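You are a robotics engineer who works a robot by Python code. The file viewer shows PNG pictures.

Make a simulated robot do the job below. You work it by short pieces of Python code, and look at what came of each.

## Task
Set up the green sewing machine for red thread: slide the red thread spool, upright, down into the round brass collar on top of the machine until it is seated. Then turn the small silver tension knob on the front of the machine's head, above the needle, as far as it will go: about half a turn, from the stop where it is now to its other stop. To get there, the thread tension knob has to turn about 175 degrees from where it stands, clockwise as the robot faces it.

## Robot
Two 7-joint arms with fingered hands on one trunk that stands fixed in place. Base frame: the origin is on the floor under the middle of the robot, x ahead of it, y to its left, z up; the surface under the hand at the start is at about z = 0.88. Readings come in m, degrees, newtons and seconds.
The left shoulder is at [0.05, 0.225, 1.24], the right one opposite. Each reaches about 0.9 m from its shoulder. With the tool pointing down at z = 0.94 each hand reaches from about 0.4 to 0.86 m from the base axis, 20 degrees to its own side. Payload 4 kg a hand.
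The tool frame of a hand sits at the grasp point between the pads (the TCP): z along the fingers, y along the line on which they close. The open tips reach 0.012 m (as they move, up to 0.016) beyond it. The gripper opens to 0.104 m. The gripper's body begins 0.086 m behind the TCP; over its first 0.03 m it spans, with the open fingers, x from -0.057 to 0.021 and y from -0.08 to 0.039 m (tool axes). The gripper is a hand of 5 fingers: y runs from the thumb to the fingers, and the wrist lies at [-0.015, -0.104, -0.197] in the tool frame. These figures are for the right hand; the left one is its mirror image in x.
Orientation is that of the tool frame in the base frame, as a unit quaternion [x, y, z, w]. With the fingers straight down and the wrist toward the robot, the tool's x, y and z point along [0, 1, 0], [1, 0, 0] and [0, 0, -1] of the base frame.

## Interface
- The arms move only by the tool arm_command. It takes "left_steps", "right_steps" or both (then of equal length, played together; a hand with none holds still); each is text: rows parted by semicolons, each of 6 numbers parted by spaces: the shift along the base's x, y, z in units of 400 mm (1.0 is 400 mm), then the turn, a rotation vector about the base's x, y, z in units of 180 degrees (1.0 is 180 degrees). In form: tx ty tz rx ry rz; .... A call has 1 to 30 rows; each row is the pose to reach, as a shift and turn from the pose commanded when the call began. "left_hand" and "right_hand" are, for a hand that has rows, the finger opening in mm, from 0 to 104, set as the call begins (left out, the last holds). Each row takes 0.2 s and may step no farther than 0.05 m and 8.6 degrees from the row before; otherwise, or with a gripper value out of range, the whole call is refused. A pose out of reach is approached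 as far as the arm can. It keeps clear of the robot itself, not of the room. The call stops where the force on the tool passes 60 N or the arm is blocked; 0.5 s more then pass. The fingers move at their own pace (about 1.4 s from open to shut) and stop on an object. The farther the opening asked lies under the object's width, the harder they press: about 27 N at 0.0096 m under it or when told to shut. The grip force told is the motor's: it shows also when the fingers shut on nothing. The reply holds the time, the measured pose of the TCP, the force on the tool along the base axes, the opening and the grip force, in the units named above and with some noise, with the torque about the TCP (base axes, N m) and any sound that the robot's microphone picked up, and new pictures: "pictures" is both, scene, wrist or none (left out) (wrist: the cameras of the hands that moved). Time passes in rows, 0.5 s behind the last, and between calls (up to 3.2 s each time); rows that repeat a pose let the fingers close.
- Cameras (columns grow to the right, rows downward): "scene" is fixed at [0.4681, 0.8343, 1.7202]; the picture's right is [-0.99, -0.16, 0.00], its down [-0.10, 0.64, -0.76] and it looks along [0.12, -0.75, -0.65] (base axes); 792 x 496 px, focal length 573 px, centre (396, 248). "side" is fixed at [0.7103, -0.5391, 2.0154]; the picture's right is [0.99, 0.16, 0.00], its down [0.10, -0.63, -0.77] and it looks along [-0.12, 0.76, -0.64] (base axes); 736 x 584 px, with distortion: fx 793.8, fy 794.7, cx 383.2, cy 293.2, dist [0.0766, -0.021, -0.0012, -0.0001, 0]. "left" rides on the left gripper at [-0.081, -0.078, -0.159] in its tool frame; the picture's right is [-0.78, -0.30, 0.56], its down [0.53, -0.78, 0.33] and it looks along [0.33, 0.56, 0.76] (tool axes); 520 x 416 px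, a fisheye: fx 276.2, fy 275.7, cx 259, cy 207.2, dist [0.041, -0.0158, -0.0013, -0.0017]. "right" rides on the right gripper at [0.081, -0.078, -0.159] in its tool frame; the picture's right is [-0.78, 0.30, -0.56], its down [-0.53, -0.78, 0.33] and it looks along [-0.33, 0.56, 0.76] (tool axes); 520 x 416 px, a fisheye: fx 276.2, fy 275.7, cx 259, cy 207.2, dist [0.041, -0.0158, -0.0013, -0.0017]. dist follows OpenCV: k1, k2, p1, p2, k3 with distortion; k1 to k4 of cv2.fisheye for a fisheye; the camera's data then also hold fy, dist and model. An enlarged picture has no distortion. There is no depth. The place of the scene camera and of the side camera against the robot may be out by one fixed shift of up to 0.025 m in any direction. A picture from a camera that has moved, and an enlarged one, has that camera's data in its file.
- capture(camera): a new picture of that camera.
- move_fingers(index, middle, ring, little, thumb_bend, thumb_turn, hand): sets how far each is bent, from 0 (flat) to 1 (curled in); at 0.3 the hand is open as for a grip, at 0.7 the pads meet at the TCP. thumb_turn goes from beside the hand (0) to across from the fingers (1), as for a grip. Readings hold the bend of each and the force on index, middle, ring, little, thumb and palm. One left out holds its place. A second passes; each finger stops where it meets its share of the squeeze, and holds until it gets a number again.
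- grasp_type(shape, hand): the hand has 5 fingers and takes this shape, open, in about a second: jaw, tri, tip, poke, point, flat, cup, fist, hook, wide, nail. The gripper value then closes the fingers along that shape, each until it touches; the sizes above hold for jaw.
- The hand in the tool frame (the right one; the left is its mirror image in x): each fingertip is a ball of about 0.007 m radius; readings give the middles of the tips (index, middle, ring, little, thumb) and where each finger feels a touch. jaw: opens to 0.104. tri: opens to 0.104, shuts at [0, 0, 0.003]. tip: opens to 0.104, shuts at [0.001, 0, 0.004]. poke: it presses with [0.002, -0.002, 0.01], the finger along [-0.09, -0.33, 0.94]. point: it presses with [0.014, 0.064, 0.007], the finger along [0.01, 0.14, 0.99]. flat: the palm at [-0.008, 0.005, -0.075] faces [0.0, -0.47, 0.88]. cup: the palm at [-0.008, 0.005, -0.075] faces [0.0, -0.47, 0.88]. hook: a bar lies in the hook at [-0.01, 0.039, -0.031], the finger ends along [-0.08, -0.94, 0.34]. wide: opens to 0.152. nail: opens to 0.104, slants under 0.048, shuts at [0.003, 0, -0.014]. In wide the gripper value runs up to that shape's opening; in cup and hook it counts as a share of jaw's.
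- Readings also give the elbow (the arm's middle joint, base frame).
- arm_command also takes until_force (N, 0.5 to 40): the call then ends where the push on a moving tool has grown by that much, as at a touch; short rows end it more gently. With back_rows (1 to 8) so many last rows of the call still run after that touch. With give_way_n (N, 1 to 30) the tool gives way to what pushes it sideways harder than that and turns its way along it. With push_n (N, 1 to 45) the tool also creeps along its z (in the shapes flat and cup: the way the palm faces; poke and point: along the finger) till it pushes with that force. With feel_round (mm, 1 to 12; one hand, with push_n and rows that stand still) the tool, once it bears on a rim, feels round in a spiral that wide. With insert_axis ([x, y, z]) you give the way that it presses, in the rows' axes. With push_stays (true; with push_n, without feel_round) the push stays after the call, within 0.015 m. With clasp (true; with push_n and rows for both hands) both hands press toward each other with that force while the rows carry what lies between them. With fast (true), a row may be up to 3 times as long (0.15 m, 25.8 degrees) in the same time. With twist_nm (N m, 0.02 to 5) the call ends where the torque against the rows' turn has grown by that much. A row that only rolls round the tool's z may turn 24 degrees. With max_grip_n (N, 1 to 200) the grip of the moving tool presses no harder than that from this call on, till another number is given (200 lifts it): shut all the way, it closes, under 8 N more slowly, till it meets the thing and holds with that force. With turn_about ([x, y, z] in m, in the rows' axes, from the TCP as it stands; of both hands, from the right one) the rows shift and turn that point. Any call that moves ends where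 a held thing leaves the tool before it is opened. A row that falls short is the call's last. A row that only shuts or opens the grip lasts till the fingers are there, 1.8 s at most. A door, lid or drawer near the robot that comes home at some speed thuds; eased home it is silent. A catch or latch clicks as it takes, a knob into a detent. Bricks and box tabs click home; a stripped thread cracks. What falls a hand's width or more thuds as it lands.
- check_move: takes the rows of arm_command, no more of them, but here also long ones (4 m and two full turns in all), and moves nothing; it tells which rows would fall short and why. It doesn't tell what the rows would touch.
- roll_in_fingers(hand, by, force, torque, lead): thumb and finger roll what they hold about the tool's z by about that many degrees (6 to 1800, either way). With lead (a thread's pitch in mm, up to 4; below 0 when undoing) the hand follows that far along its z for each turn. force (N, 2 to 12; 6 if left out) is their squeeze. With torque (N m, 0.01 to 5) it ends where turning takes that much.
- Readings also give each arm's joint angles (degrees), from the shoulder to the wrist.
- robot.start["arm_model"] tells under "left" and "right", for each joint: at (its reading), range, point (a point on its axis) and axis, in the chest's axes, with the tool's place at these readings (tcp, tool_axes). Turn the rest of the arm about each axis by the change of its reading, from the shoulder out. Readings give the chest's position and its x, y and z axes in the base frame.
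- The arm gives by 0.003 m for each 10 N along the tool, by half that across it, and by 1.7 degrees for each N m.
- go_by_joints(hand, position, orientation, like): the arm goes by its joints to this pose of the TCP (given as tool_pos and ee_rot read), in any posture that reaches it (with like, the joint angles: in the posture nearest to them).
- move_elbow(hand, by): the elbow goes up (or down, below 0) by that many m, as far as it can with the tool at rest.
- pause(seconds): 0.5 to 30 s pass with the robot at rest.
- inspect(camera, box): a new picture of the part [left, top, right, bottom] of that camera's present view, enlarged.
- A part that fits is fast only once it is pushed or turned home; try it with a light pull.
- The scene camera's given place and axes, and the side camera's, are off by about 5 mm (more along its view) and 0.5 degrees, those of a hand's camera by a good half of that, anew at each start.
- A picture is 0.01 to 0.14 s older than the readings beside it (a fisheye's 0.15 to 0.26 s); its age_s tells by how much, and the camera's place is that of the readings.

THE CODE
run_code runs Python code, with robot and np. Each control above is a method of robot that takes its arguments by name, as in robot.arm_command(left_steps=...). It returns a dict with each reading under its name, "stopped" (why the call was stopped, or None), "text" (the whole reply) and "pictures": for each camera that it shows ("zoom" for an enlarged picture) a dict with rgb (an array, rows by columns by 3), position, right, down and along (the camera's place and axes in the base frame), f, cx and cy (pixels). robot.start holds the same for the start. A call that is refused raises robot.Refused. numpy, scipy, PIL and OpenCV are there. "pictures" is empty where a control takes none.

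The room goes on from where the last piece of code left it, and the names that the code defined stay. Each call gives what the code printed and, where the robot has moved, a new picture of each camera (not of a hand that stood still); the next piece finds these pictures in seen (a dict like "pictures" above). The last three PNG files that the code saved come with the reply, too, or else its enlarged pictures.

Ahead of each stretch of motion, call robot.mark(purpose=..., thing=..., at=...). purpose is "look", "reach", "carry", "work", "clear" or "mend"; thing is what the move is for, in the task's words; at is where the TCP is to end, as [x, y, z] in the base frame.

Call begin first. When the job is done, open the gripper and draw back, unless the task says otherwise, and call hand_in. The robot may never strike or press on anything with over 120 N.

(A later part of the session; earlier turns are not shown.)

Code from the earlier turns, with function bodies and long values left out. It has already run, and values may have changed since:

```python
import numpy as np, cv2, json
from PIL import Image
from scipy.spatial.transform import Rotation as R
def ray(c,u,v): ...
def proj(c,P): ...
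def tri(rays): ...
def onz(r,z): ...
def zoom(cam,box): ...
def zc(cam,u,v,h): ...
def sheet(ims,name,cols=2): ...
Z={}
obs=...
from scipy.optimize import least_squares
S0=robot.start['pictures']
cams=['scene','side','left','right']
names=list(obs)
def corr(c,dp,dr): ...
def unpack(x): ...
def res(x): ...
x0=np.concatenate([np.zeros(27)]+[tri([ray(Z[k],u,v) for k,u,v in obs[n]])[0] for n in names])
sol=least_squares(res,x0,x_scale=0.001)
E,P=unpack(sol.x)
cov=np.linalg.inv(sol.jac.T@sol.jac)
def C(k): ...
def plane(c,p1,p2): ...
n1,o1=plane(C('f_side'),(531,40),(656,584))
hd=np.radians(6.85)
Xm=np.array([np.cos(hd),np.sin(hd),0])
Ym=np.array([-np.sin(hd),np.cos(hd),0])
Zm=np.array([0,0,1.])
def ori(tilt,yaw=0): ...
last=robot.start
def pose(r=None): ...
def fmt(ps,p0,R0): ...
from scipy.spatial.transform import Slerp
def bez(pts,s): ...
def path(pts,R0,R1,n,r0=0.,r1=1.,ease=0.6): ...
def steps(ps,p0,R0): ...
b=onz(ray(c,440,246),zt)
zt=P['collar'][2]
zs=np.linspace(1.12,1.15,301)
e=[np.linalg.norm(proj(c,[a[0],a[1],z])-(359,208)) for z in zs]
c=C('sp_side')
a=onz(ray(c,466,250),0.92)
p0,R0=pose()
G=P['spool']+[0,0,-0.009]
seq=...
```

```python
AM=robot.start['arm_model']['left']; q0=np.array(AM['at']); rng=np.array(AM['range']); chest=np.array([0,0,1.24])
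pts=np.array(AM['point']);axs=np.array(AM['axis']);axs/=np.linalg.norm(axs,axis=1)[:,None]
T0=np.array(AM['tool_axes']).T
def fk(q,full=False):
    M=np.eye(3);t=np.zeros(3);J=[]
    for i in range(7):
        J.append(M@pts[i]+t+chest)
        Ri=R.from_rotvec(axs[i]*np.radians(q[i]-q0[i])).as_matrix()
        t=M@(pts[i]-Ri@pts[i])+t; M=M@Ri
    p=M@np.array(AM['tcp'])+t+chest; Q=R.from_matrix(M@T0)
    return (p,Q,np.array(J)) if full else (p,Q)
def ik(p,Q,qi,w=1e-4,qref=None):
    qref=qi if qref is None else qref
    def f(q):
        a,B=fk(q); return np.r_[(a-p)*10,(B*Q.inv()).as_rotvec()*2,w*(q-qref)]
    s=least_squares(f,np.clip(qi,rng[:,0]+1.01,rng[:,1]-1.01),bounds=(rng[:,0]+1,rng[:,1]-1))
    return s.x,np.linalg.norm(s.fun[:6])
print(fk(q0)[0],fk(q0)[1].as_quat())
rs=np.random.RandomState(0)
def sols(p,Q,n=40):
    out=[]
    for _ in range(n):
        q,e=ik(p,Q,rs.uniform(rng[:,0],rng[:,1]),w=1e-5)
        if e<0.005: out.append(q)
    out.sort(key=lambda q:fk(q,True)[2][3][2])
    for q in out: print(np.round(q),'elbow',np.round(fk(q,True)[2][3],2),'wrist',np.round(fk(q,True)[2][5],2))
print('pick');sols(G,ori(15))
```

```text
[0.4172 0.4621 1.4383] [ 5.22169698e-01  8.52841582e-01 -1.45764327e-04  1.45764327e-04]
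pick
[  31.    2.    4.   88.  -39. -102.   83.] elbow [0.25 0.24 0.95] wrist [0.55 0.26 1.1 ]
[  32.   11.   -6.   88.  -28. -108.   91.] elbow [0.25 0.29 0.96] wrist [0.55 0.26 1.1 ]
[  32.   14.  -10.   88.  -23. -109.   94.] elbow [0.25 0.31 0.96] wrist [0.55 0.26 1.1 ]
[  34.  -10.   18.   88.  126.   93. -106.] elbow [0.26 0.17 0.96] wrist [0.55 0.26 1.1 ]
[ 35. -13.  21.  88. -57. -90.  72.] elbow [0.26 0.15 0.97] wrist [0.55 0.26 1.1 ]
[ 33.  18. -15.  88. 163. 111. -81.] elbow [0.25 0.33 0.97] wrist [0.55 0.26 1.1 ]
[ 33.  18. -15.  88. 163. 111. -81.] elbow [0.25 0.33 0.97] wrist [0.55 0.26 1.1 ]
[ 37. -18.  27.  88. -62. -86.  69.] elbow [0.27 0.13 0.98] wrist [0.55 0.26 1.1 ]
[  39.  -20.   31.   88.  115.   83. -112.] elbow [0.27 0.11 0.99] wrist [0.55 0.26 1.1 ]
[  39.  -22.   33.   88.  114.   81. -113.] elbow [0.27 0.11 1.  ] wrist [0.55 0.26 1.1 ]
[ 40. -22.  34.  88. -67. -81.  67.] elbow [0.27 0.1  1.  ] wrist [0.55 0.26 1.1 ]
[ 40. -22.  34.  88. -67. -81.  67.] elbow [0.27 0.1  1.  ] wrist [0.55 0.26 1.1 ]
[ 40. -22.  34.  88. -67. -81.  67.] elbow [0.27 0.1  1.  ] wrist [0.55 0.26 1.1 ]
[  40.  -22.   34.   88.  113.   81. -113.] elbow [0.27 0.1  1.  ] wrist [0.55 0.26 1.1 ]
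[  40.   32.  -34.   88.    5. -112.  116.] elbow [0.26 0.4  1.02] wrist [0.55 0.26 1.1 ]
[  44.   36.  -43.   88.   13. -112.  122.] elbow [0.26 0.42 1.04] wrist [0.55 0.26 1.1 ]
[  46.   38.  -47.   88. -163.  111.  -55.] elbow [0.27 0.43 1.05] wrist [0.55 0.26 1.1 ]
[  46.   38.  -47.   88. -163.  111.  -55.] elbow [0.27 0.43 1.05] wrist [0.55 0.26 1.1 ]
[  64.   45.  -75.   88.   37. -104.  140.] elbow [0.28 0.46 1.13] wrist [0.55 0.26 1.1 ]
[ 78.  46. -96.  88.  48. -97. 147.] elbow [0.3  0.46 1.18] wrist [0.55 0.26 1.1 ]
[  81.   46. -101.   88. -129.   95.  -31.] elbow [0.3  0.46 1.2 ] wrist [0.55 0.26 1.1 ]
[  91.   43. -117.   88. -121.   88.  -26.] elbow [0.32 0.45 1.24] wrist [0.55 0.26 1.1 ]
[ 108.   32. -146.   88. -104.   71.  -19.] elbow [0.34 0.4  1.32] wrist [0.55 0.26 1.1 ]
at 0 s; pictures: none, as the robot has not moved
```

```python
np.set_printoptions(suppress=True,linewidth=160)
PRE=G+[0,0,.10]-Xm*0.015
for ref in [[46,38,-47,88,17,-111,125],[64,45,-75,88,37,-104,140],[78,46,-96,88,48,-97,147]]:
    q,e=ik(PRE,ori(15),np.array(ref,float)); print('ref',np.round(q),e)
    for s in np.linspace(0,1,7):
        p,Q,J=fk(q0+(q-q0)*s,True); print('   ',np.round(p,3),'z',np.round(Q.as_matrix()[:,2],2),'elb',np.round(J[3],2),'wr',np.round(J[5],2))
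qp,e=ik(G,ori(15),np.array([64,45,-75,88,37,-104,140.]))
for yaw in [0,-30,-45,-60]:
    q,e=ik(P['collar']+[0,0,.021],ori(15,yaw),qp); print('place',yaw,np.round(q),round(e,4),np.round(fk(q,True)[2][[3,5]],2).tolist())
qc,e=ik(P['collar']+[0,0,.021],ori(15,-45),qp)
def kori(roll): return R.from_rotvec(Xm*np.radians(roll))*ori(90)
for rr in [range(0,-121,-30),range(0,211,30)]:
    q=qc
    for roll in rr:
        q,e=ik(P['knob']+Xm*.008,kori(roll),q); print('knob',roll,np.round(q),round(e,4),np.round(fk(q,True)[2][[3,5]],2).tolist(),np.round(kori(roll).as_matrix()[:,1],2))
```

```text
ref [  72.   49.  -73.   96.   43. -114.  137.] 5.7566439153996334e-05
    [0.417 0.462 1.438] z [ 0. -0. -1.] elb [0.04 0.49 1.47] wr [0.32 0.43 1.64]
    [0.394 0.569 1.344] z [ 0.03 -0.21 -0.98] elb [0.02 0.54 1.39] wr [0.31 0.54 1.55]
    [0.394 0.613 1.224] z [ 0.05 -0.35 -0.93] elb [0.03 0.57 1.31] wr [0.34 0.59 1.44]
    [0.423 0.597 1.113] z [ 0.05 -0.4  -0.91] elb [0.07 0.57 1.24] wr [0.39 0.58 1.33]
    [0.471 0.54  1.033] z [ 0.04 -0.35 -0.94] elb [0.14 0.56 1.19] wr [0.46 0.51 1.25]
    [0.528 0.46  0.998] z [ 0.09 -0.19 -0.98] elb [0.21 0.53 1.16] wr [0.51 0.39 1.21]
    [0.584 0.371 1.008] z [ 0.26  0.03 -0.97] elb [0.28 0.48 1.17] wr [0.53 0.26 1.2 ]
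ref [  72.   49.  -73.   96.   43. -114.  137.] 5.451280928963905e-06
    [0.417 0.462 1.438] z [ 0. -0. -1.] elb [0.04 0.49 1.47] wr [0.32 0.43 1.64]
    [0.394 0.569 1.344] z [ 0.03 -0.21 -0.98] elb [0.02 0.54 1.39] wr [0.31 0.54 1.55]
    [0.394 0.613 1.224] z [ 0.05 -0.35 -0.93] elb [0.03 0.57 1.31] wr [0.34 0.59 1.44]
    [0.423 0.597 1.113] z [ 0.05 -0.4  -0.91] elb [0.07 0.57 1.24] wr [0.39 0.58 1.33]
    [0.471 0.54  1.033] z [ 0.04 -0.35 -0.94] elb [0.14 0.56 1.19] wr [0.46 0.51 1.25]
    [0.528 0.46  0.998] z [ 0.09 -0.19 -0.98] elb [0.21 0.53 1.16] wr [0.51 0.39 1.21]
    [0.584 0.371 1.008] z [ 0.26  0.03 -0.97] elb [0.28 0.48 1.17] wr [0.53 0.26 1.2 ]
ref [  86.   50.  -92.   96.   54. -107.  144.] 3.822825944880316e-06
    [0.417 0.462 1.438] z [ 0. -0. -1.] elb [0.04 0.49 1.47] wr [0.32 0.43 1.64]
    [0.392 0.571 1.34 ] z [ 0.05 -0.25 -0.97] elb [0.02 0.54 1.39] wr [0.31 0.55 1.55]
    [0.395 0.608 1.214] z [ 0.09 -0.41 -0.91] elb [0.03 0.57 1.31] wr [0.33 0.6  1.43]
    [0.43  0.581 1.1  ] z [ 0.08 -0.48 -0.88] elb [0.07 0.57 1.24] wr [0.39 0.58 1.32]
    [0.48  0.514 1.023] z [ 0.06 -0.42 -0.9 ] elb [0.14 0.56 1.2 ] wr [0.46 0.5  1.25]
    [0.534 0.437 0.993] z [ 0.09 -0.24 -0.97] elb [0.22 0.53 1.19] wr [0.51 0.38 1.21]
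    [0.584 0.371 1.008] z [ 0.26  0.03 -0.97] elb [0.29 0.48 1.22] wr [0.53 0.26 1.2 ]
place 0 [ 99.  -8. -74.   7.  36. -99. 110.] 0.0289 [[0.39, 0.16, 1.3], [0.71, 0.09, 1.35]]
place -30 [ 94.  15. -73.  51.  42. -98.  99.] 0.0 [[0.39, 0.3, 1.27], [0.66, 0.13, 1.35]]
place -45 [ 92.  21. -72.  58.  45. -91.  88.] 0.0 [[0.38, 0.33, 1.26], [0.65, 0.16, 1.35]]
place -60 [ 91.  25. -70.  62.  50. -84.  74.] 0.0 [[0.38, 0.36, 1.25], [0.64, 0.19, 1.35]]
knob 0 [ 38.  37. -42.  92. -37. -78. 171.] 0.0001 [[0.24, 0.43, 1.02], [0.52, 0.26, 1.06]] [-0.12  0.99 -0.  ]
knob -30 [ 33.  27. -21.  96. -25. -76. 171.] 0.0 [[0.24, 0.38, 0.98], [0.52, 0.26, 1.11]] [-0.1   0.86 -0.5 ]
knob -60 [ 32.  16.  -3.  98. -10. -77. 171.] 0.0 [[0.25, 0.32, 0.97], [0.51, 0.3, 1.16]] [-0.06  0.5  -0.87]
knob -90 [ 36.   6.  15.  98.   4. -81. 171.] 0.0 [[0.27, 0.26, 0.97], [0.51, 0.35, 1.18]] [ 0.  0. -1.]
knob -120 [ 43.  -5.  36.  95.  14. -87. 171.] 0.0 [[0.3, 0.21, 1.0], [0.5, 0.4, 1.17]] [ 0.06 -0.5  -0.87]
knob 0 [ 38.  37. -42.  92. -37. -78. 171.] 0.0001 [[0.24, 0.43, 1.02], [0.52, 0.26, 1.06]] [-0.12  0.99 -0.  ]
knob 30 [ 39.  42. -52.  87. -54. -75. 163.] 0.0 [[0.23, 0.45, 1.04], [0.52, 0.28, 1.01]] [-0.1   0.86  0.5 ]
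knob 60 [ 42.  47. -61.  82. -70. -71. 155.] 0.0 [[0.23, 0.47, 1.06], [0.51, 0.32, 0.98]] [-0.06  0.5   0.87]
knob 90 [ 45.  53. -68.  79. -85. -64. 146.] 0.0 [[0.22, 0.49, 1.09], [0.5, 0.38, 0.97]] [0. 0. 1.]
knob 120 [ 51.  59. -74.  79. -99. -53. 136.] 0.0 [[0.21, 0.51, 1.12], [0.5, 0.43, 0.99]] [ 0.06 -0.5   0.87]
knob 150 [  58.   64.  -79.   81. -114.  -39.  128.] 0.0 [[0.19, 0.53, 1.15], [0.49, 0.46, 1.04]] [ 0.1  -0.86  0.5 ]
knob 180 [  69.   68.  -87.   86. -133.  -21.  125.] 0.0 [[0.19, 0.54, 1.19], [0.49, 0.46, 1.09]] [ 0.12 -0.99  0.  ]
knob 210 [  98.   67. -117.   91. -147.   -5.  124.] 0.0001 [[0.2, 0.54, 1.25], [0.5, 0.44, 1.14]] [ 0.1  -0.86 -0.5 ]
at 0 s; pictures: none, as the robot has not moved
```

```python
TILT=19
G=P['spool']+[0,0,-0.009]
PRE=G+[0,0,.085]-Xm*0.010
qpre,e=ik(PRE,ori(TILT),np.array([86,50,-92,96,54,-107,144.])); print(np.round(qpre),e)
def show(r):
    global last
    last=r
    for k in ['t','stopped','left_tool_pos','left_ee_rot','left_force','left_moment','left_grip_width','left_gripper_force','left_bend','left_finger forces','left_fingertips','left_joint angles']:
        print(k,r.get(k))
    extra=[l for l in r['text'].split('\n') if not l.startswith(('left_','right_','chest','t:'))]
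    print(extra); print({k:v for k,v in r.items() if k.startswith('left') and 'touch' in k})
robot.mark(purpose='reach',thing='red thread spool',at=[float(a) for a in G])
r=robot.grasp_type(shape='tri',hand='left'); show(r)
r=robot.go_by_joints(hand='left',position=[float(a) for a in PRE],orientation=[float(a) for a in ori(TILT).as_quat()],like=[float(a) for a in qpre]); show(r)
```

```text
[  84.   51.  -93.   97.   50. -104.  148.] 2.7172978139140263e-06
t 0.9
stopped None
left_tool_pos [0.417, 0.4614, 1.4372]
left_ee_rot [0.521, 0.853, 0.001, 0.001]
left_force [-1.0, -0.2, -0.3]
left_moment [-0.04, 0.01, 0.01]
left_grip_width 0.102
left_gripper_force 0.1
left_bend [0.31, 0.3, 0.92, 0.92, 0.3, 0.97]
left_finger forces [0.0, 0.0, 0.0, 0.0, 0.1, 0.0]
left_fingertips [[-0.0076, 0.0582, 0.0027], [0.0091, 0.0585, 0.0049], [0.0255, -0.0078, -0.0499], [0.0356, -0.0087, -0.0562], [0.0002, -0.0592, 0.002]]
left_joint angles [6.9, 128.7, 26.3, 87.6, 108.8, -89.7, 37.0]
[]
{}
t 4.8
stopped None
left_tool_pos [0.5897, 0.3712, 0.9935]
left_ee_rot [-0.058, 0.985, 0.008, 0.164]
left_force [-0.4, -0.1, 0.8]
left_moment [-0.01, 0.01, 0.02]
left_grip_width 0.102
left_gripper_force 0.0
left_bend [0.31, 0.3, 0.95, 0.96, 0.3, 0.97]
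left_finger forces [0.0, 0.0, 0.0, 0.0, 0.0, 0.1]
left_fingertips [[-0.0076, 0.0582, 0.0027], [0.0091, 0.0585, 0.0049], [0.0246, -0.0069, -0.0549], [0.0367, -0.0078, -0.0615], [0.0006, -0.0591, 0.002]]
left_joint angles [80.7, 50.9, -87.9, 97.3, 47.5, -105.5, 146.0]
[]
{}
at 5 s; pictures: scene, left, side
```

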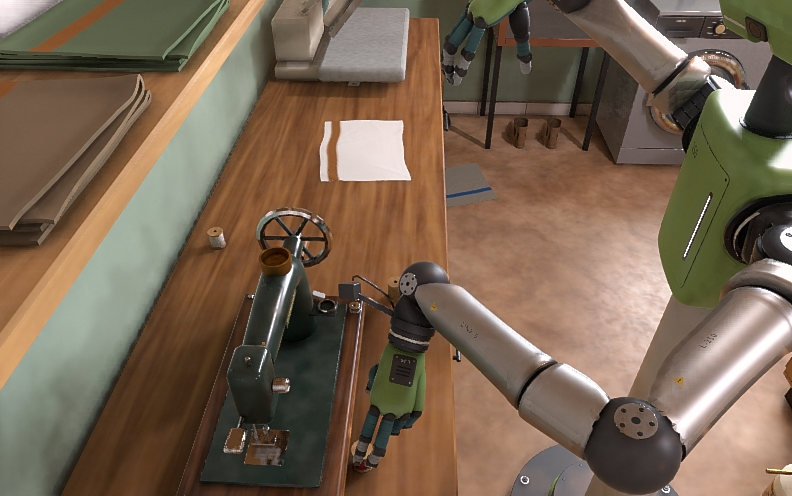

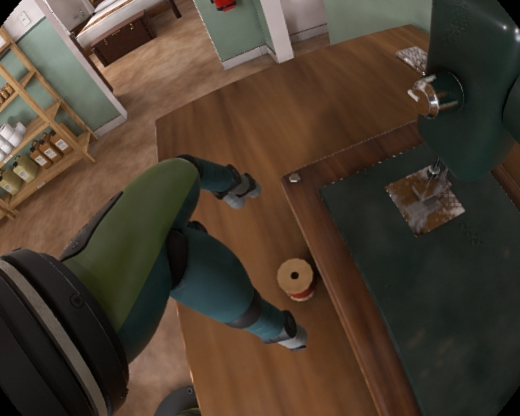

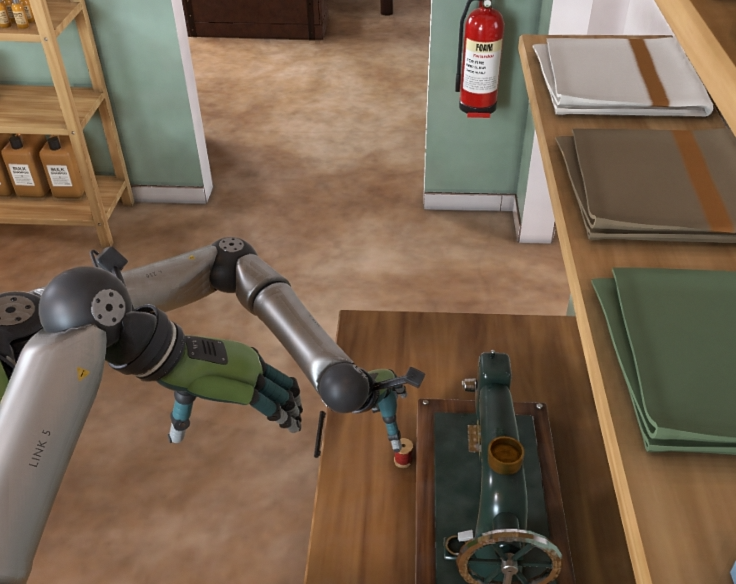

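```python
Z['f1_left']=seen['left']
Z['sp1_left']=zc('left',296,290,65);Z['kn1_left']=zc('left',437,95,40);Z['b1_left']=zc('left',280,185,65)
Z['th1_side']=zc('side',398,440,40); Z['th1_scene']=zc('scene',368,450,40)
def dot(im,uv,col=(0,255,0)):
    cv2.drawMarker(im,(int(round(uv[0])),int(round(uv[1]))),col,cv2.MARKER_CROSS,14,1)
p,Q=pose(); tips=[p+Q.apply(t) for t in last['left_fingertips']]
ims=[]
for k in ['sp1_left','kn1_left','b1_left','th1_side','th1_scene']:
    im=Z[k]['rgb'].copy(); c=Z[k] if 'left' in k else C(k)
    for n in ['spool','knob','boltFL','plFL']: dot(im,proj(c,P[n]))
    for t in [tips[0],tips[1],tips[4]]: dot(im,proj(c,t),(255,0,255))
    ims.append(im)
sheet(ims[:3],'a.png',3); Image.fromarray(ims[3]).save('b.png'); Image.fromarray(ims[4]).save('c.png')
for k,n in [('sp1_left','spool'),('kn1_left','knob'),('b1_left','boltFL'),('b1_left','plFL')]: print(k,n,proj(Z[k],P[n]),Z[k]['f'])
```

```text
sp1_left spool [231.08227683 201.11373321] 943.9
kn1_left knob [100.39639622 397.69493133] 903.7
b1_left boltFL [300.52912226 264.47052815] 1046.6
b1_left plFL [394.83368142 309.94827962] 1046.6
at 5 s; pictures: a.png, b.png, c.png
```

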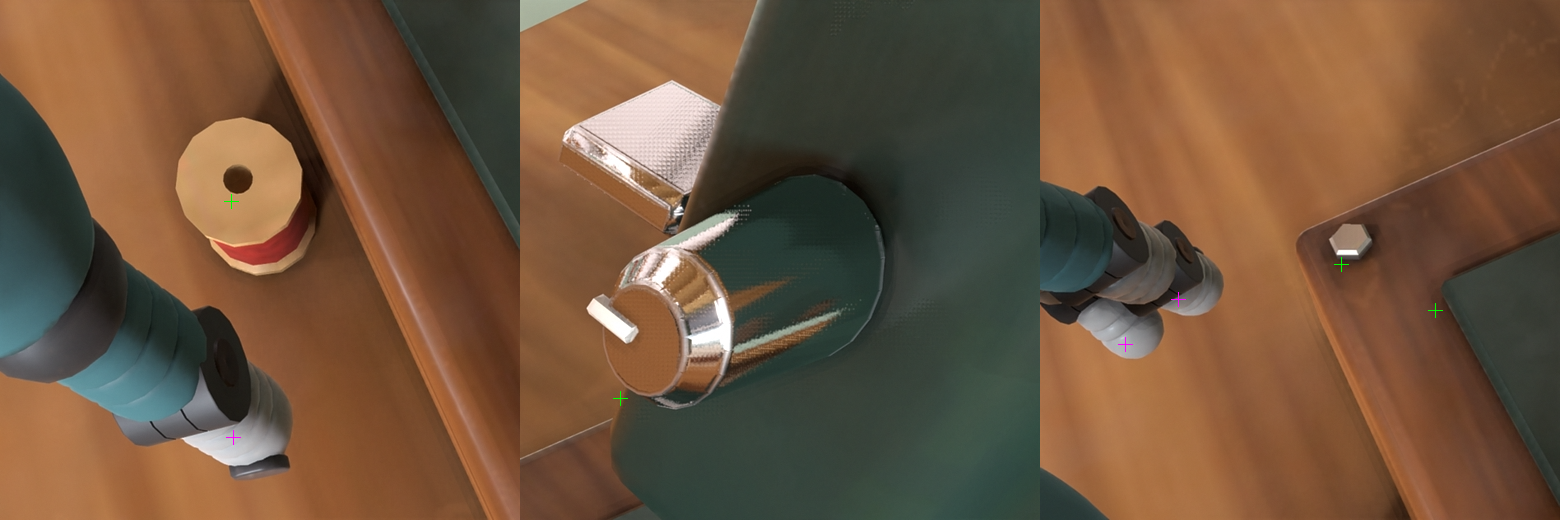

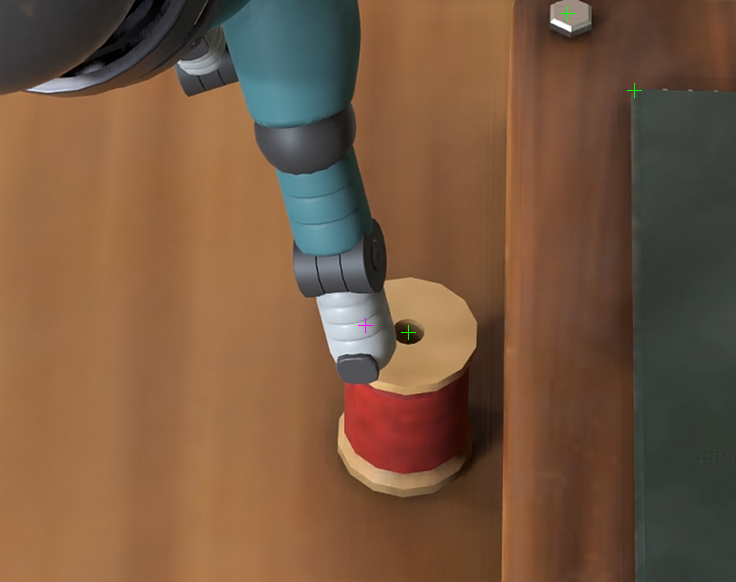

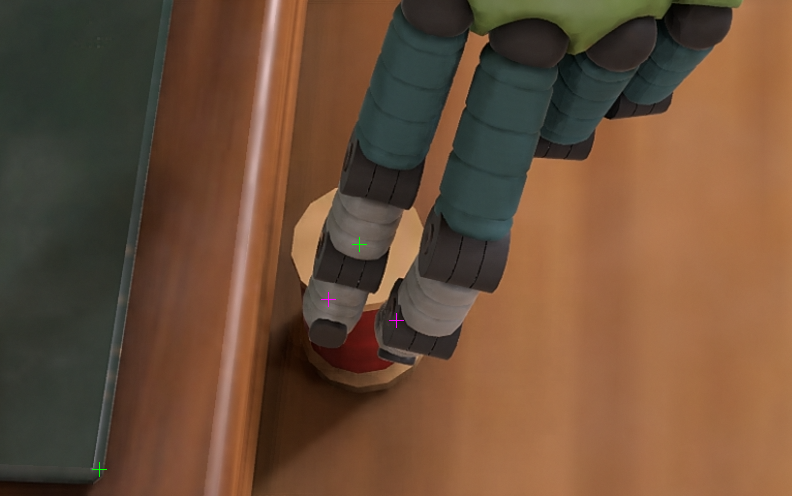

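```python
obs['spool']+=[('sp1_left',238,179)]
obs['knob']+=[('kn1_left',643-520,340)]
obs['boltFL']+=[('b1_left',1351-1040,238)]
obs['plFL']+=[('b1_left',1445-1040,281)]
known=[('b1_left',tips[1],(93,329),6),('b1_left',tips[0],(155,286),7),('sp1_left',tips[4],(256,428),10),
       ('th1_side',tips[4],(360,345),8),('th1_scene',tips[0],(332,310),7)]
def corr(c,dp,dr):
    # errors given in the camera's own axes
    c=dict(c); B=np.c_[c['right'],c['down'],c['along']]; B=R.from_matrix(B).as_matrix()
    c['position']=np.array(c['position'])+B@dp[:3]+(dp[3:] if len(dp)>3 else 0)
    B=B@R.from_rotvec(dr).as_matrix()
    c['right'],c['down'],c['along']=B.T
    return c
def view(k):
    a,b=k.split('_'); d=''.join(ch for ch in a if ch.isdigit()); return b+(d or '0')
def fit():
    global E,P,V,names
    names=list(obs); views=sorted({view(k) for n in names for k,_,_ in obs[n] if k.split('_')[1] in('left','right')})
    nv=len(views); o=27+6*nv
    def unpack(x):
        E={cn:(np.r_[x[3+6*i:6+6*i],x[:3]*(i<2)],x[6+6*i:9+6*i]) for i,cn in enumerate(cams)}
        V={v:x[27+6*j:33+6*j] for j,v in enumerate(views)}
        return E,V,{n:x[o+3*j:o+3+3*j] for j,n in enumerate(names)}
    def cam(k,E,V):
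        dp,dr=E[k.split('_')[1]]; w=V.get(view(k),np.zeros(6))
        return corr(Z[k],dp+np.r_[w[:3],0,0,0],dr+w[3:])
    def res(x,pr=False):
        E,V,P=unpack(x); r=list(x[:3]/0.015)
        for i in range(4):
            s=1 if i<2 else .6
            r+=list(x[3+6*i:6+6*i]/(np.array([.003,.003,.005])*s))+list(x[6+6*i:9+6*i]/(np.radians(.3)*s))
        for v in views: r+=list(V[v][:3]/.0003)+list(V[v][3:]/np.radians(.08))
        cc={}
        for n in names:
            for k,u,v in obs[n]:
                if k not in cc: cc[k]=cam(k,E,V)
                e=proj(cc[k],P[n])-[u,v]; r+=list(e/(3 if n=='knob' else 1.5))
                if pr and np.abs(e).max()>2.5: print(n,k,np.round(e,1))
        for k,p,uv,s in known:
            if k not in cc: cc[k]=cam(k,E,V)
            e=proj(cc[k],p)-uv; r+=list(e/s)
            if pr: print('known',k,np.round(e,1))
        return np.array(r)
    x0=np.concatenate([np.zeros(o)]+[tri([ray(Z[k],u,v) for k,u,v in obs[n]])[0] for n in names])
    sol=least_squares(res,x0,x_scale=0.001); E,V,P=unpack(sol.x); res(sol.x,True)
    sd=np.sqrt(np.diag(np.linalg.inv(sol.jac.T@sol.jac))); print('cost',sol.cost,len(sol.fun)-len(sol.x))
    for k,v in E.items(): print(k,np.round(v[0],4),np.round(np.degrees(v[1]),2))
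    for j,n in enumerate(names): print(n,np.round(P[n],4),np.round(sd[o+3*j:o+3+3*j],4))
def C(k):
    dp,dr=E[k.split('_')[1]]; w=V.get(view(k),np.zeros(6))
    return corr(Z[k],dp+np.r_[w[:3],0,0,0],dr+w[3:])
fit()
for a,b in [('plFR','plFL'),('boltFR','boltFL'),('plFL','plBL')]:
    d=P[b]-P[a]; print(a,b,np.round(d,4),np.degrees(np.arctan2(d[1],d[0])))
```

```text
known b1_left [5.7 3.8]
known b1_left [-2.9  1.9]
known sp1_left [-7.8 -2.9]
known th1_side [0.4 1.4]
known th1_scene [ 2.1 -8.6]
cost 19.459643582301716 58
scene [-0.0003 -0.0017 -0.0025 -0.002   0.0045  0.016 ] [ 0.21 -0.11  0.37]
side [-0.0004  0.0006  0.0036 -0.002   0.0045  0.016 ] [0.17 0.23 0.08]
left [-0.0024  0.002   0.0003 -0.      0.      0.    ] [-0.   -0.06 -0.19]
right [ 0.0001 -0.0017 -0.0004 -0.      0.      0.    ] [0.2  0.06 0.04]
spool [0.5998 0.3749 0.9227] [0.0006 0.0007 0.0014]
collar [0.7645 0.2026 1.151 ] [0.0009 0.0009 0.0014]
pin [0.7362 0.4006 1.1502] [0.0008 0.0008 0.0013]
knob [0.6943 0.3859 1.0798] [0.0007 0.0008 0.0013]
boltFL [0.6272 0.4744 0.9329] [0.0007 0.0014 0.0021]
boltFR [0.6753 0.067  0.9354] [0.0016 0.0016 0.0031]
bobbin [0.6716 0.0932 0.9451] [0.0015 0.0015 0.0029]
plFL [0.6464 0.449  0.9361] [0.0007 0.0009 0.0015]
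plBL [0.8232 0.4702 0.9359] [0.0011 0.0012 0.0019]
plFR [0.69   0.0848 0.9362] [0.0019 0.0023 0.0041]
plFR plFL [-0.0435  0.3642 -0.0001] 96.8167732509575
boltFR boltFL [-0.0481  0.4074 -0.0025] 96.73252343570357
plFL plBL [ 0.1768  0.0212 -0.0001] 6.833064906648401
at 5 s; pictures: none, as the robot has not moved
```

```python
cmd=[PRE.copy(),ori(TILT)]
def go(ps,**kw):
    global cmd
    s=steps(ps,*cmd); assert s[0]<0.0495 and s[1]<(8.55 if not kw.pop('roll',False) else 23.9),s
    r=robot.arm_command(left_steps=fmt(ps,*cmd),**kw)
    cmd=list(ps[-1]) if not r['stopped'] else list(pose(r))
    show(r); print('cmd',np.round(cmd[0],4)); return r
G=P['spool']+[0,0,-0.008]
robot.mark(purpose='reach',thing='red thread spool',at=[float(a) for a in G])
r=go(path([cmd[0],G+[0,0,.045],G],cmd[1],ori(TILT),7),left_hand=56)
if not r['stopped'] and np.linalg.norm(r['left_force'])<4:
    r=go([(G,ori(TILT))],left_hand=0,max_grip_n=12)
Z['g2_left']=zc('left',262,300,70); Z['g2_side']=zc('side',403,452,40); Z['g2_scene']=zc('scene',362,455,35)
```

```text
t 6.7
stopped None
left_tool_pos [0.599, 0.3751, 0.9155]
left_ee_rot [-0.058, 0.985, 0.008, 0.164]
left_force [-0.2, 0.2, 0.4]
left_moment [0.01, 0.0, -0.02]
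left_grip_width 0.0555
left_gripper_force 0.1
left_bend [0.48, 0.49, 0.95, 0.96, 0.49, 1.0]
left_finger forces [0.0, 0.0, 0.0, 0.0, 0.0, 0.1]
left_fingertips [[-0.0089, 0.0356, 0.0042], [0.0097, 0.035, 0.0039], [0.0246, -0.0069, -0.0549], [0.0367, -0.0078, -0.0615], [0.0, -0.0362, 0.0032]]
left_joint angles [74.1, 48.2, -90.9, 91.0, 43.3, -97.5, 148.8]
["left joints allow a turn about the tool's z of: [130.0, -50.0]"]
{}
cmd [0.5998 0.3749 0.9147]
t 8.6
stopped None
left_tool_pos [0.599, 0.3754, 0.9153]
left_ee_rot [-0.059, 0.985, 0.008, 0.164]
left_force [0.4, -0.6, 0.7]
left_moment [0.0, 0.01, 0.03]
left_grip_width 0.0262
left_gripper_force 12.5
left_bend [0.62, 0.61, 0.98, 0.99, 0.58, 1.0]
left_finger forces [6.2, 6.0, 0.0, 0.0, 11.2, 0.0]
left_fingertips [[-0.0087, 0.0184, 0.0045], [0.0086, 0.0191, 0.0037], [0.0246, -0.0071, -0.0598], [0.0363, -0.0086, -0.0659], [0.0002, -0.023, 0.0031]]
left_joint angles [74.1, 48.2, -90.9, 90.9, 43.3, -97.5, 148.8]
["left joints allow a turn about the tool's z of: [130.0, -50.0]"]
{'left_touch': [[-0.0069, 0.0135, 0.0046], [0.0074, 0.013, 0.0039], None, None, [0.0015, -0.0183, 0.0023]]}
cmd [0.5998 0.3749 0.9147]
at 9 s; pictures: scene, left, side, 033_zoom.png, 034_zoom.png, 035_zoom.png
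```

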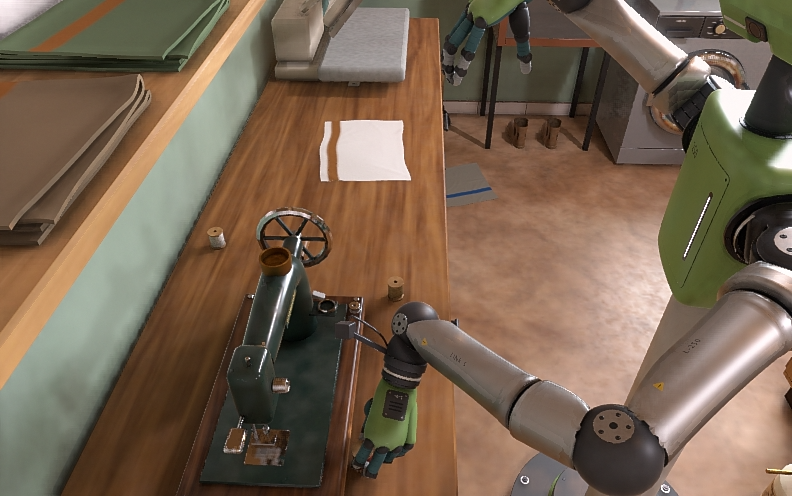

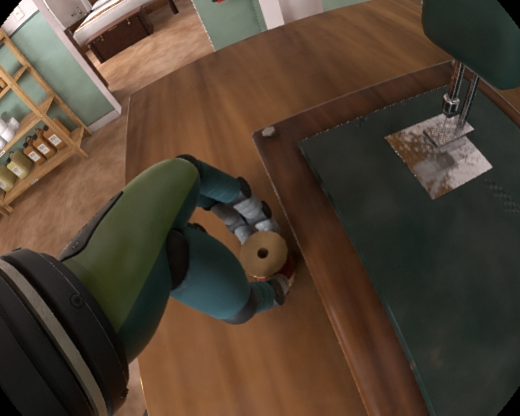

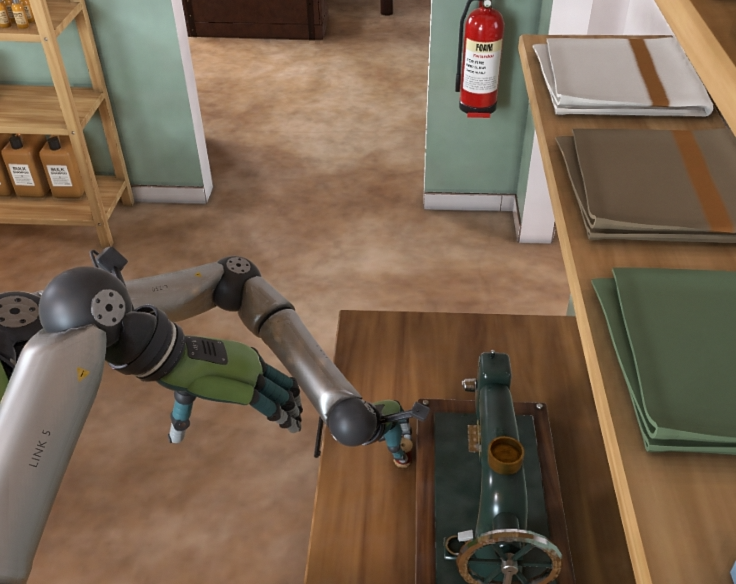

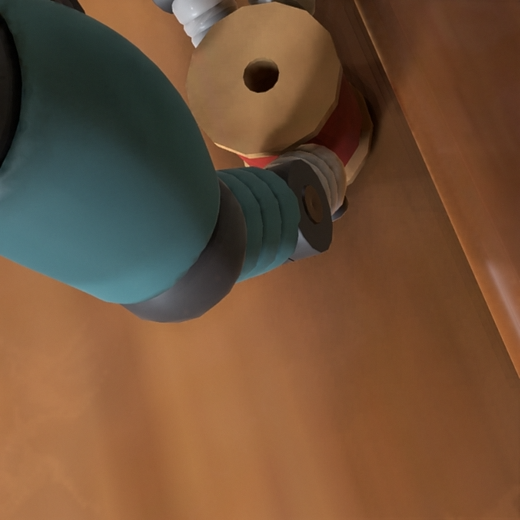

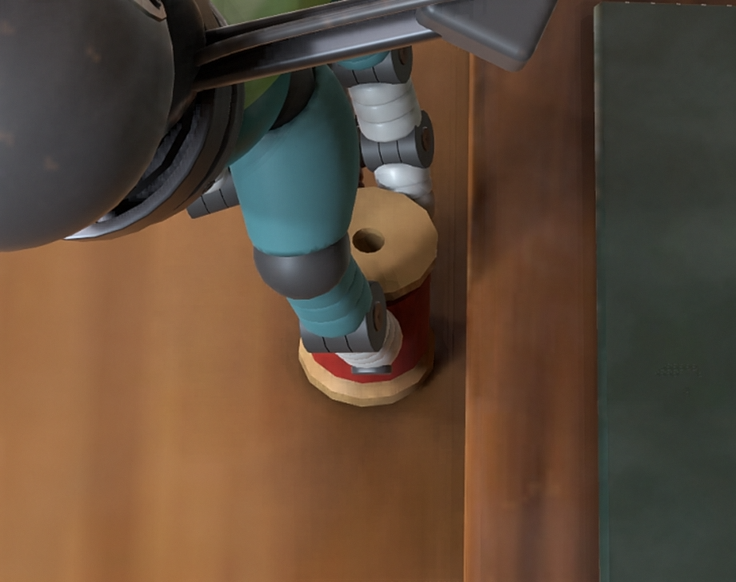

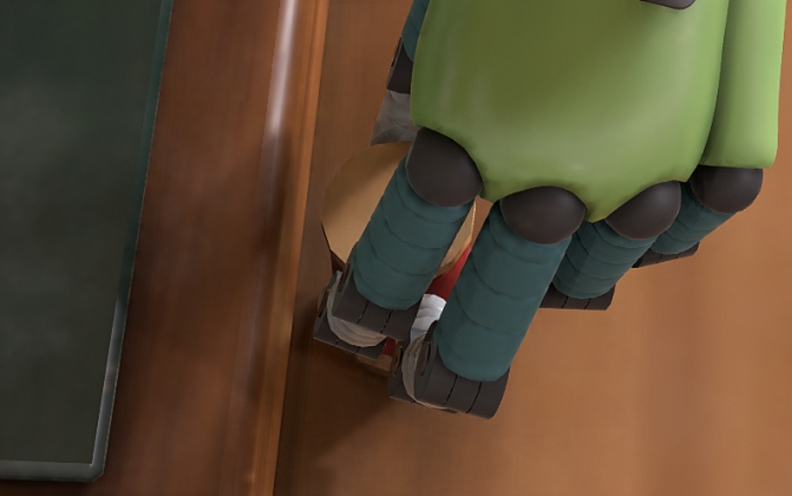

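```python
pg,Qg=pose()
top_w=tri([ray(C('g2_side'),368,241),ray(C('g2_left'),261,76)]); print(top_w)
top_t=Qg.inv().apply(top_w[0]-pg); up_t=Qg.inv().apply([0,0,1.]); print('top in tool',top_t,up_t)
Qc=ori(TILT,-42)
H=P['collar']+[0,0,0.042+0.016]-Qc.apply(top_t)
ps=path([cmd[0],cmd[0]+[-.005,0,.20],np.array([.61,.33,1.30]),H+[-.03,.03,.085],H],cmd[1],Qc,17,r0=.2,r1=.9)
for p,Q in ps: print(np.round(p,3),round((p-P['knob'])@Xm,3))
print(steps(ps,*cmd)); print(robot.check_move(left_steps=fmt(ps,*cmd))['text'])
```

```text
(array([0.59917006, 0.37122401, 0.92872679]), [array([-0.0004,  0.0001,  0.0001]), array([ 0.0004, -0.0001, -0.0001])])
top in tool [-0.00403334 -0.0042148  -0.01279509] [-0.32380834 -0.00358961 -0.94611589]
[0.599 0.375 0.93 ] -0.095
[0.599 0.374 0.95 ] -0.096
[0.599 0.373 0.976] -0.096
[0.6   0.371 1.006] -0.096
[0.601 0.368 1.039] -0.095
[0.604 0.363 1.074] -0.093
[0.609 0.356 1.11 ] -0.089
[0.616 0.346 1.147] -0.082
[0.628 0.333 1.182] -0.073
[0.644 0.316 1.213] -0.059
[0.665 0.296 1.236] -0.04
[0.689 0.274 1.249] -0.018
[0.714 0.252 1.248] 0.004
[0.735 0.234 1.239] 0.023
[0.751 0.22  1.224] 0.037
[0.762 0.211 1.208] 0.046
[0.767 0.206 1.196] 0.051
(np.float64(0.039030685311019914), np.float64(4.584571544880935))
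every row is in reach
left fingertips at the last pose, as now bent (base frame): [[0.786, 0.215, 1.195], [0.772, 0.225, 1.189], [0.729, 0.224, 1.244], [0.717, 0.231, 1.246], [0.755, 0.186, 1.193]]
at 9 s; pictures: scene, side
```

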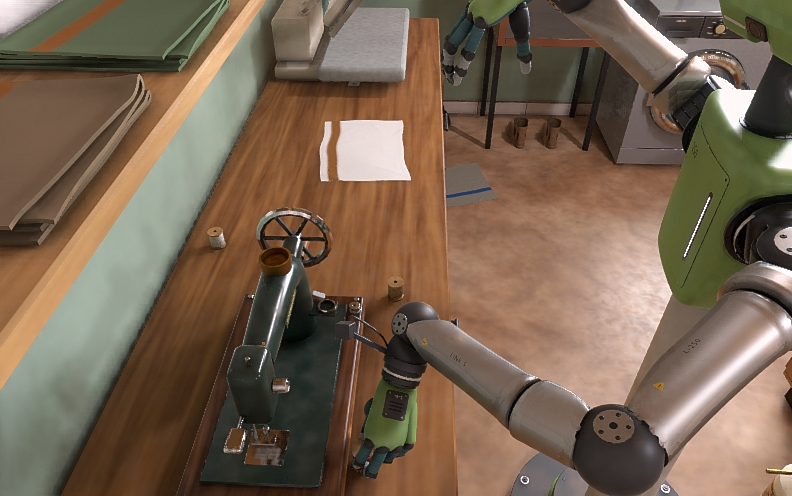

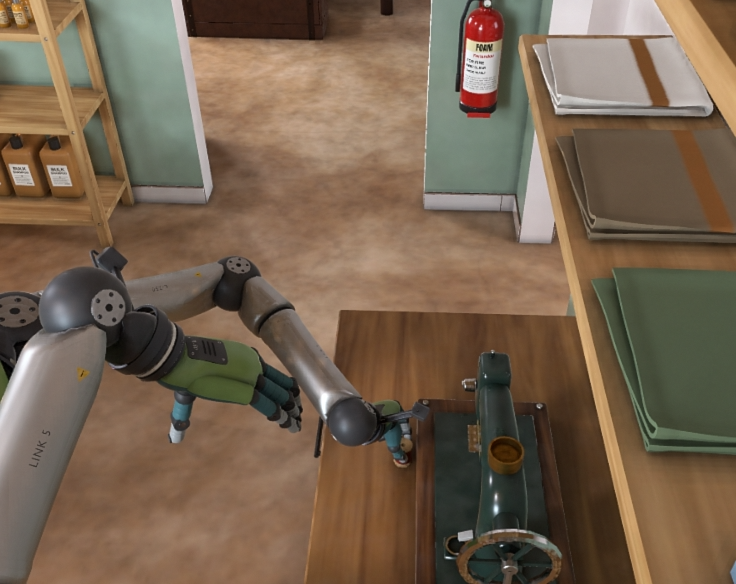

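```python
a=onz(ray(C('g2_side'),368,241),P['spool'][2]); b=onz(ray(C('g2_left'),261,76),P['spool'][2]); print(a,b)
top_t=Qg.inv().apply((a+b)/2-pg); print(top_t)
H=P['collar']+[0,0,0.042+0.016]-Qc.apply(top_t)
SEAT=H-[0,0,0.028]
ps=path([cmd[0],cmd[0]+[-.005,0,.20],np.array([.61,.33,1.30]),H+[-.025,.025,.085],H],cmd[1],Qc,17,r0=.2,r1=.9)
robot.mark(purpose='carry',thing='red thread spool',at=[float(a) for a in SEAT])
r=go(ps)
p,Q=pose()
Z['h3_left']=zc('left',275,265,55)
u=proj(C('f_side'),P['collar']+[0,0,.025]); Z['h3_side']=zc('side',u[0],u[1],45)
u=proj(C('f_scene'),P['collar']+[0,0,.025]); Z['h3_scene']=zc('scene',u[0],u[1],40)
def circ(im,c,ctr,rad,ax=(0,0,1.),col=(0,255,0),n=48):
    ax=np.array(ax,float); e1=np.cross(ax,[.3,.9,.1]);e1/=np.linalg.norm(e1);e2=np.cross(ax,e1)
    for t in np.linspace(0,2*np.pi,n,endpoint=False):
        uv=proj(c,ctr+rad*(np.cos(t)*e1+np.sin(t)*e2)); cv2.circle(im,(int(round(uv[0])),int(round(uv[1]))),1,col,-1)
for k in ['h3_left','h3_side','h3_scene']:
    im=Z[k]['rgb'].copy(); c=C(k); t=p+Q.apply(top_t); up=Q.apply(up_t)
    circ(im,c,P['collar'],.0217,col=(0,255,255)); circ(im,c,t,.0167,up); circ(im,c,t-up*.042,.0167,up); dot(im,proj(c,t))
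    Image.fromarray(im).save(k+'.png')
```

```text
[0.59903596 0.37600089 0.92265206] [0.59755174 0.3740236  0.92265206]
[-0.00167336 -0.00032752 -0.00719683]
t 12.5
stopped None
left_tool_pos [0.7655, 0.2023, 1.1996]
left_ee_rot [0.297, 0.941, -0.05, 0.157]
left_force [-0.9, 0.6, 0.4]
left_moment [-0.02, -0.01, 0.03]
left_grip_width 0.0247
left_gripper_force 11.9
left_bend [0.62, 0.62, 1.0, 1.0, 0.58, 1.0]
left_finger forces [6.7, 5.7, 0.0, 0.1, 11.2, 0.0]
left_fingertips [[-0.0093, 0.0173, 0.004], [0.0086, 0.0181, 0.0039], [0.0248, -0.0039, -0.0661], [0.0368, -0.0055, -0.0707], [-0.0009, -0.0232, 0.0033]]
left_joint angles [99.4, 22.3, -81.4, 59.0, 53.5, -88.2, 94.3]
["left joints allow a turn about the tool's z of: [130.0, -30.0]"]
{'left_touch': [[-0.0072, 0.0129, 0.004], [0.0065, 0.0139, 0.0035], None, None, [0.0005, -0.018, 0.0028]]}
cmd [0.7653 0.2024 1.2016]
at 12 s; pictures: scene, left, side, h3_left.png, h3_side.png, h3_scene.png
```

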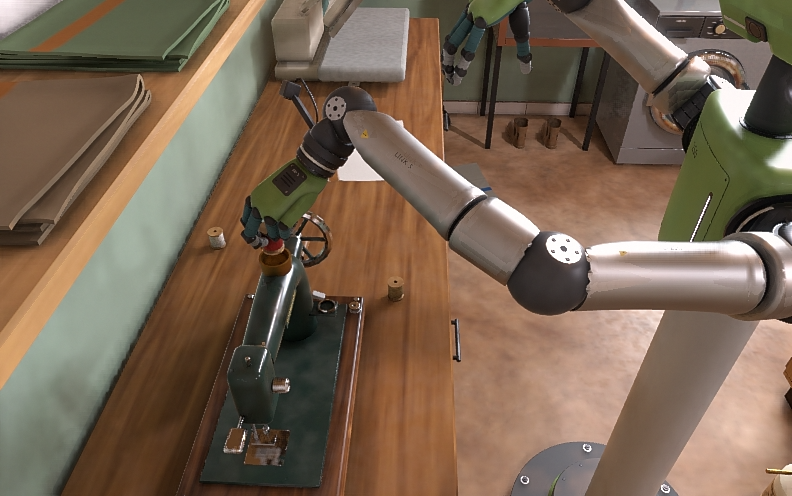

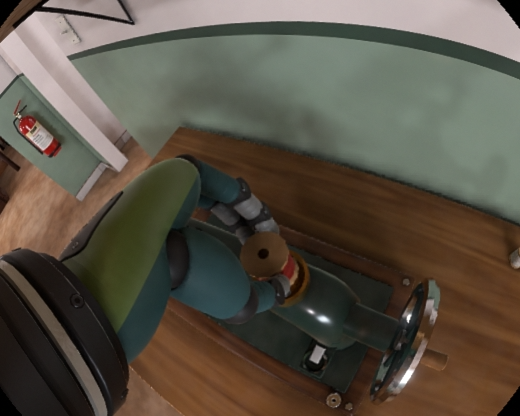

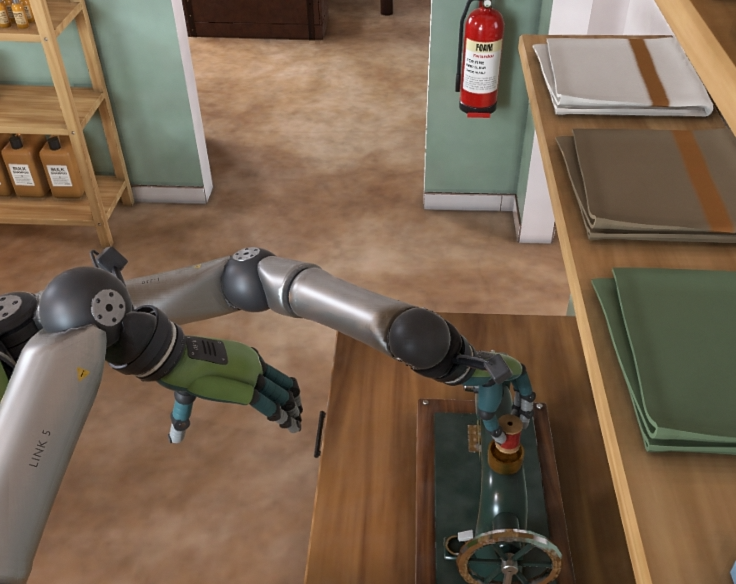

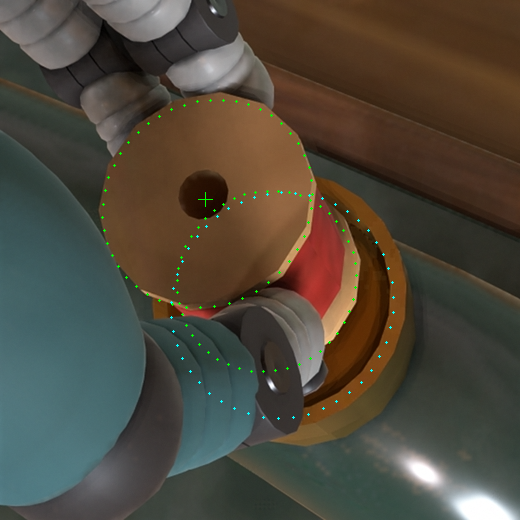

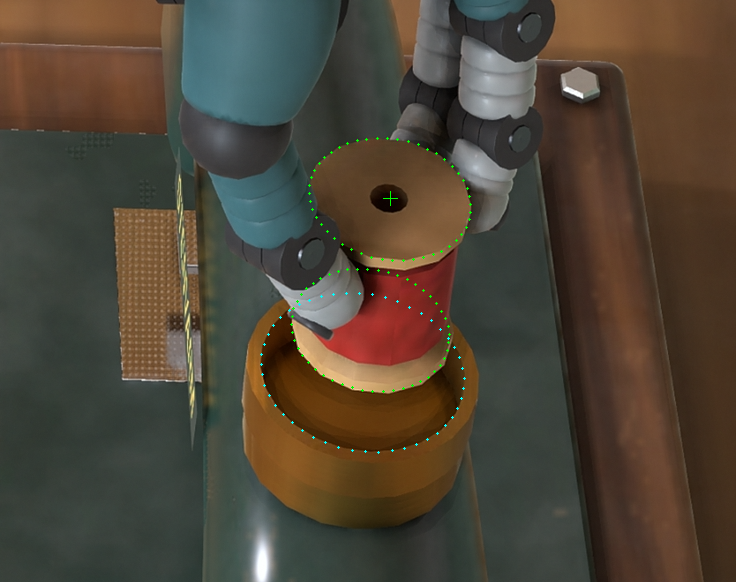

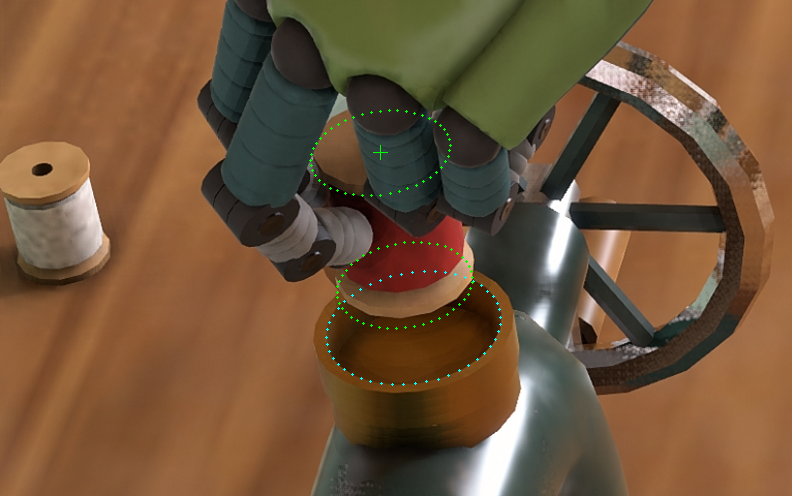

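```python
b=cmd[0]+[0,.001,0]
ps=[(np.array([b[0],b[1],z]),Qc) for z in [1.196,1.191,1.186,1.181,1.177,1.174,1.172,1.170,1.168,1.166]]
r=go(ps,until_force=4)
p,Q=pose()
Z['h4_left']=zc('left',275,265,55)
u=proj(C('f_side'),P['collar']+[0,0,.01]); Z['h4_side']=zc('side',u[0],u[1],45)
u=proj(C('f_scene'),P['collar']+[0,0,.01]); Z['h4_scene']=zc('scene',u[0],u[1],40)
print('spool top',p+Q.apply(top_t))
```

```text
t 15.0
stopped stopped in row 10 (left hand): the force on the tool changed by as much as was asked; the commanded pose now lies on the row's line, as far along as the tool got
left_tool_pos [0.766, 0.2034, 1.1717]
left_ee_rot [0.298, 0.94, -0.049, 0.157]
left_force [0.3, -0.6, 2.4]
left_moment [0.02, 0.02, 0.01]
left_grip_width 0.0257
left_gripper_force 11.7
left_bend [0.62, 0.62, 1.0, 1.0, 0.58, 1.0]
left_finger forces [6.4, 6.1, 0.1, 0.0, 11.9, 0.1]
left_fingertips [[-0.0093, 0.0173, 0.004], [0.0086, 0.0181, 0.0039], [0.0248, -0.0039, -0.0661], [0.0368, -0.0055, -0.0707], [-0.0009, -0.0232, 0.0033]]
left_joint angles [96.6, 23.5, -81.4, 61.3, 51.9, -87.0, 96.2]
["left joints allow a turn about the tool's z of: [130.0, -40.0]", "stopped in row 10 (left hand): the force on the tool changed by as much as was asked; the commanded pose now lies on the row's line, as far along as the tool got"]
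{'left_touch': [[-0.0061, 0.0133, 0.0042], [0.0083, 0.0144, 0.0035], None, None, [0.0015, -0.0182, 0.0025]]}
cmd [0.766  0.2034 1.1717]
spool top [0.76518973 0.20355715 1.17904987]
at 15 s; pictures: scene, left, side, 045_zoom.png, 046_zoom.png, 047_zoom.png
```

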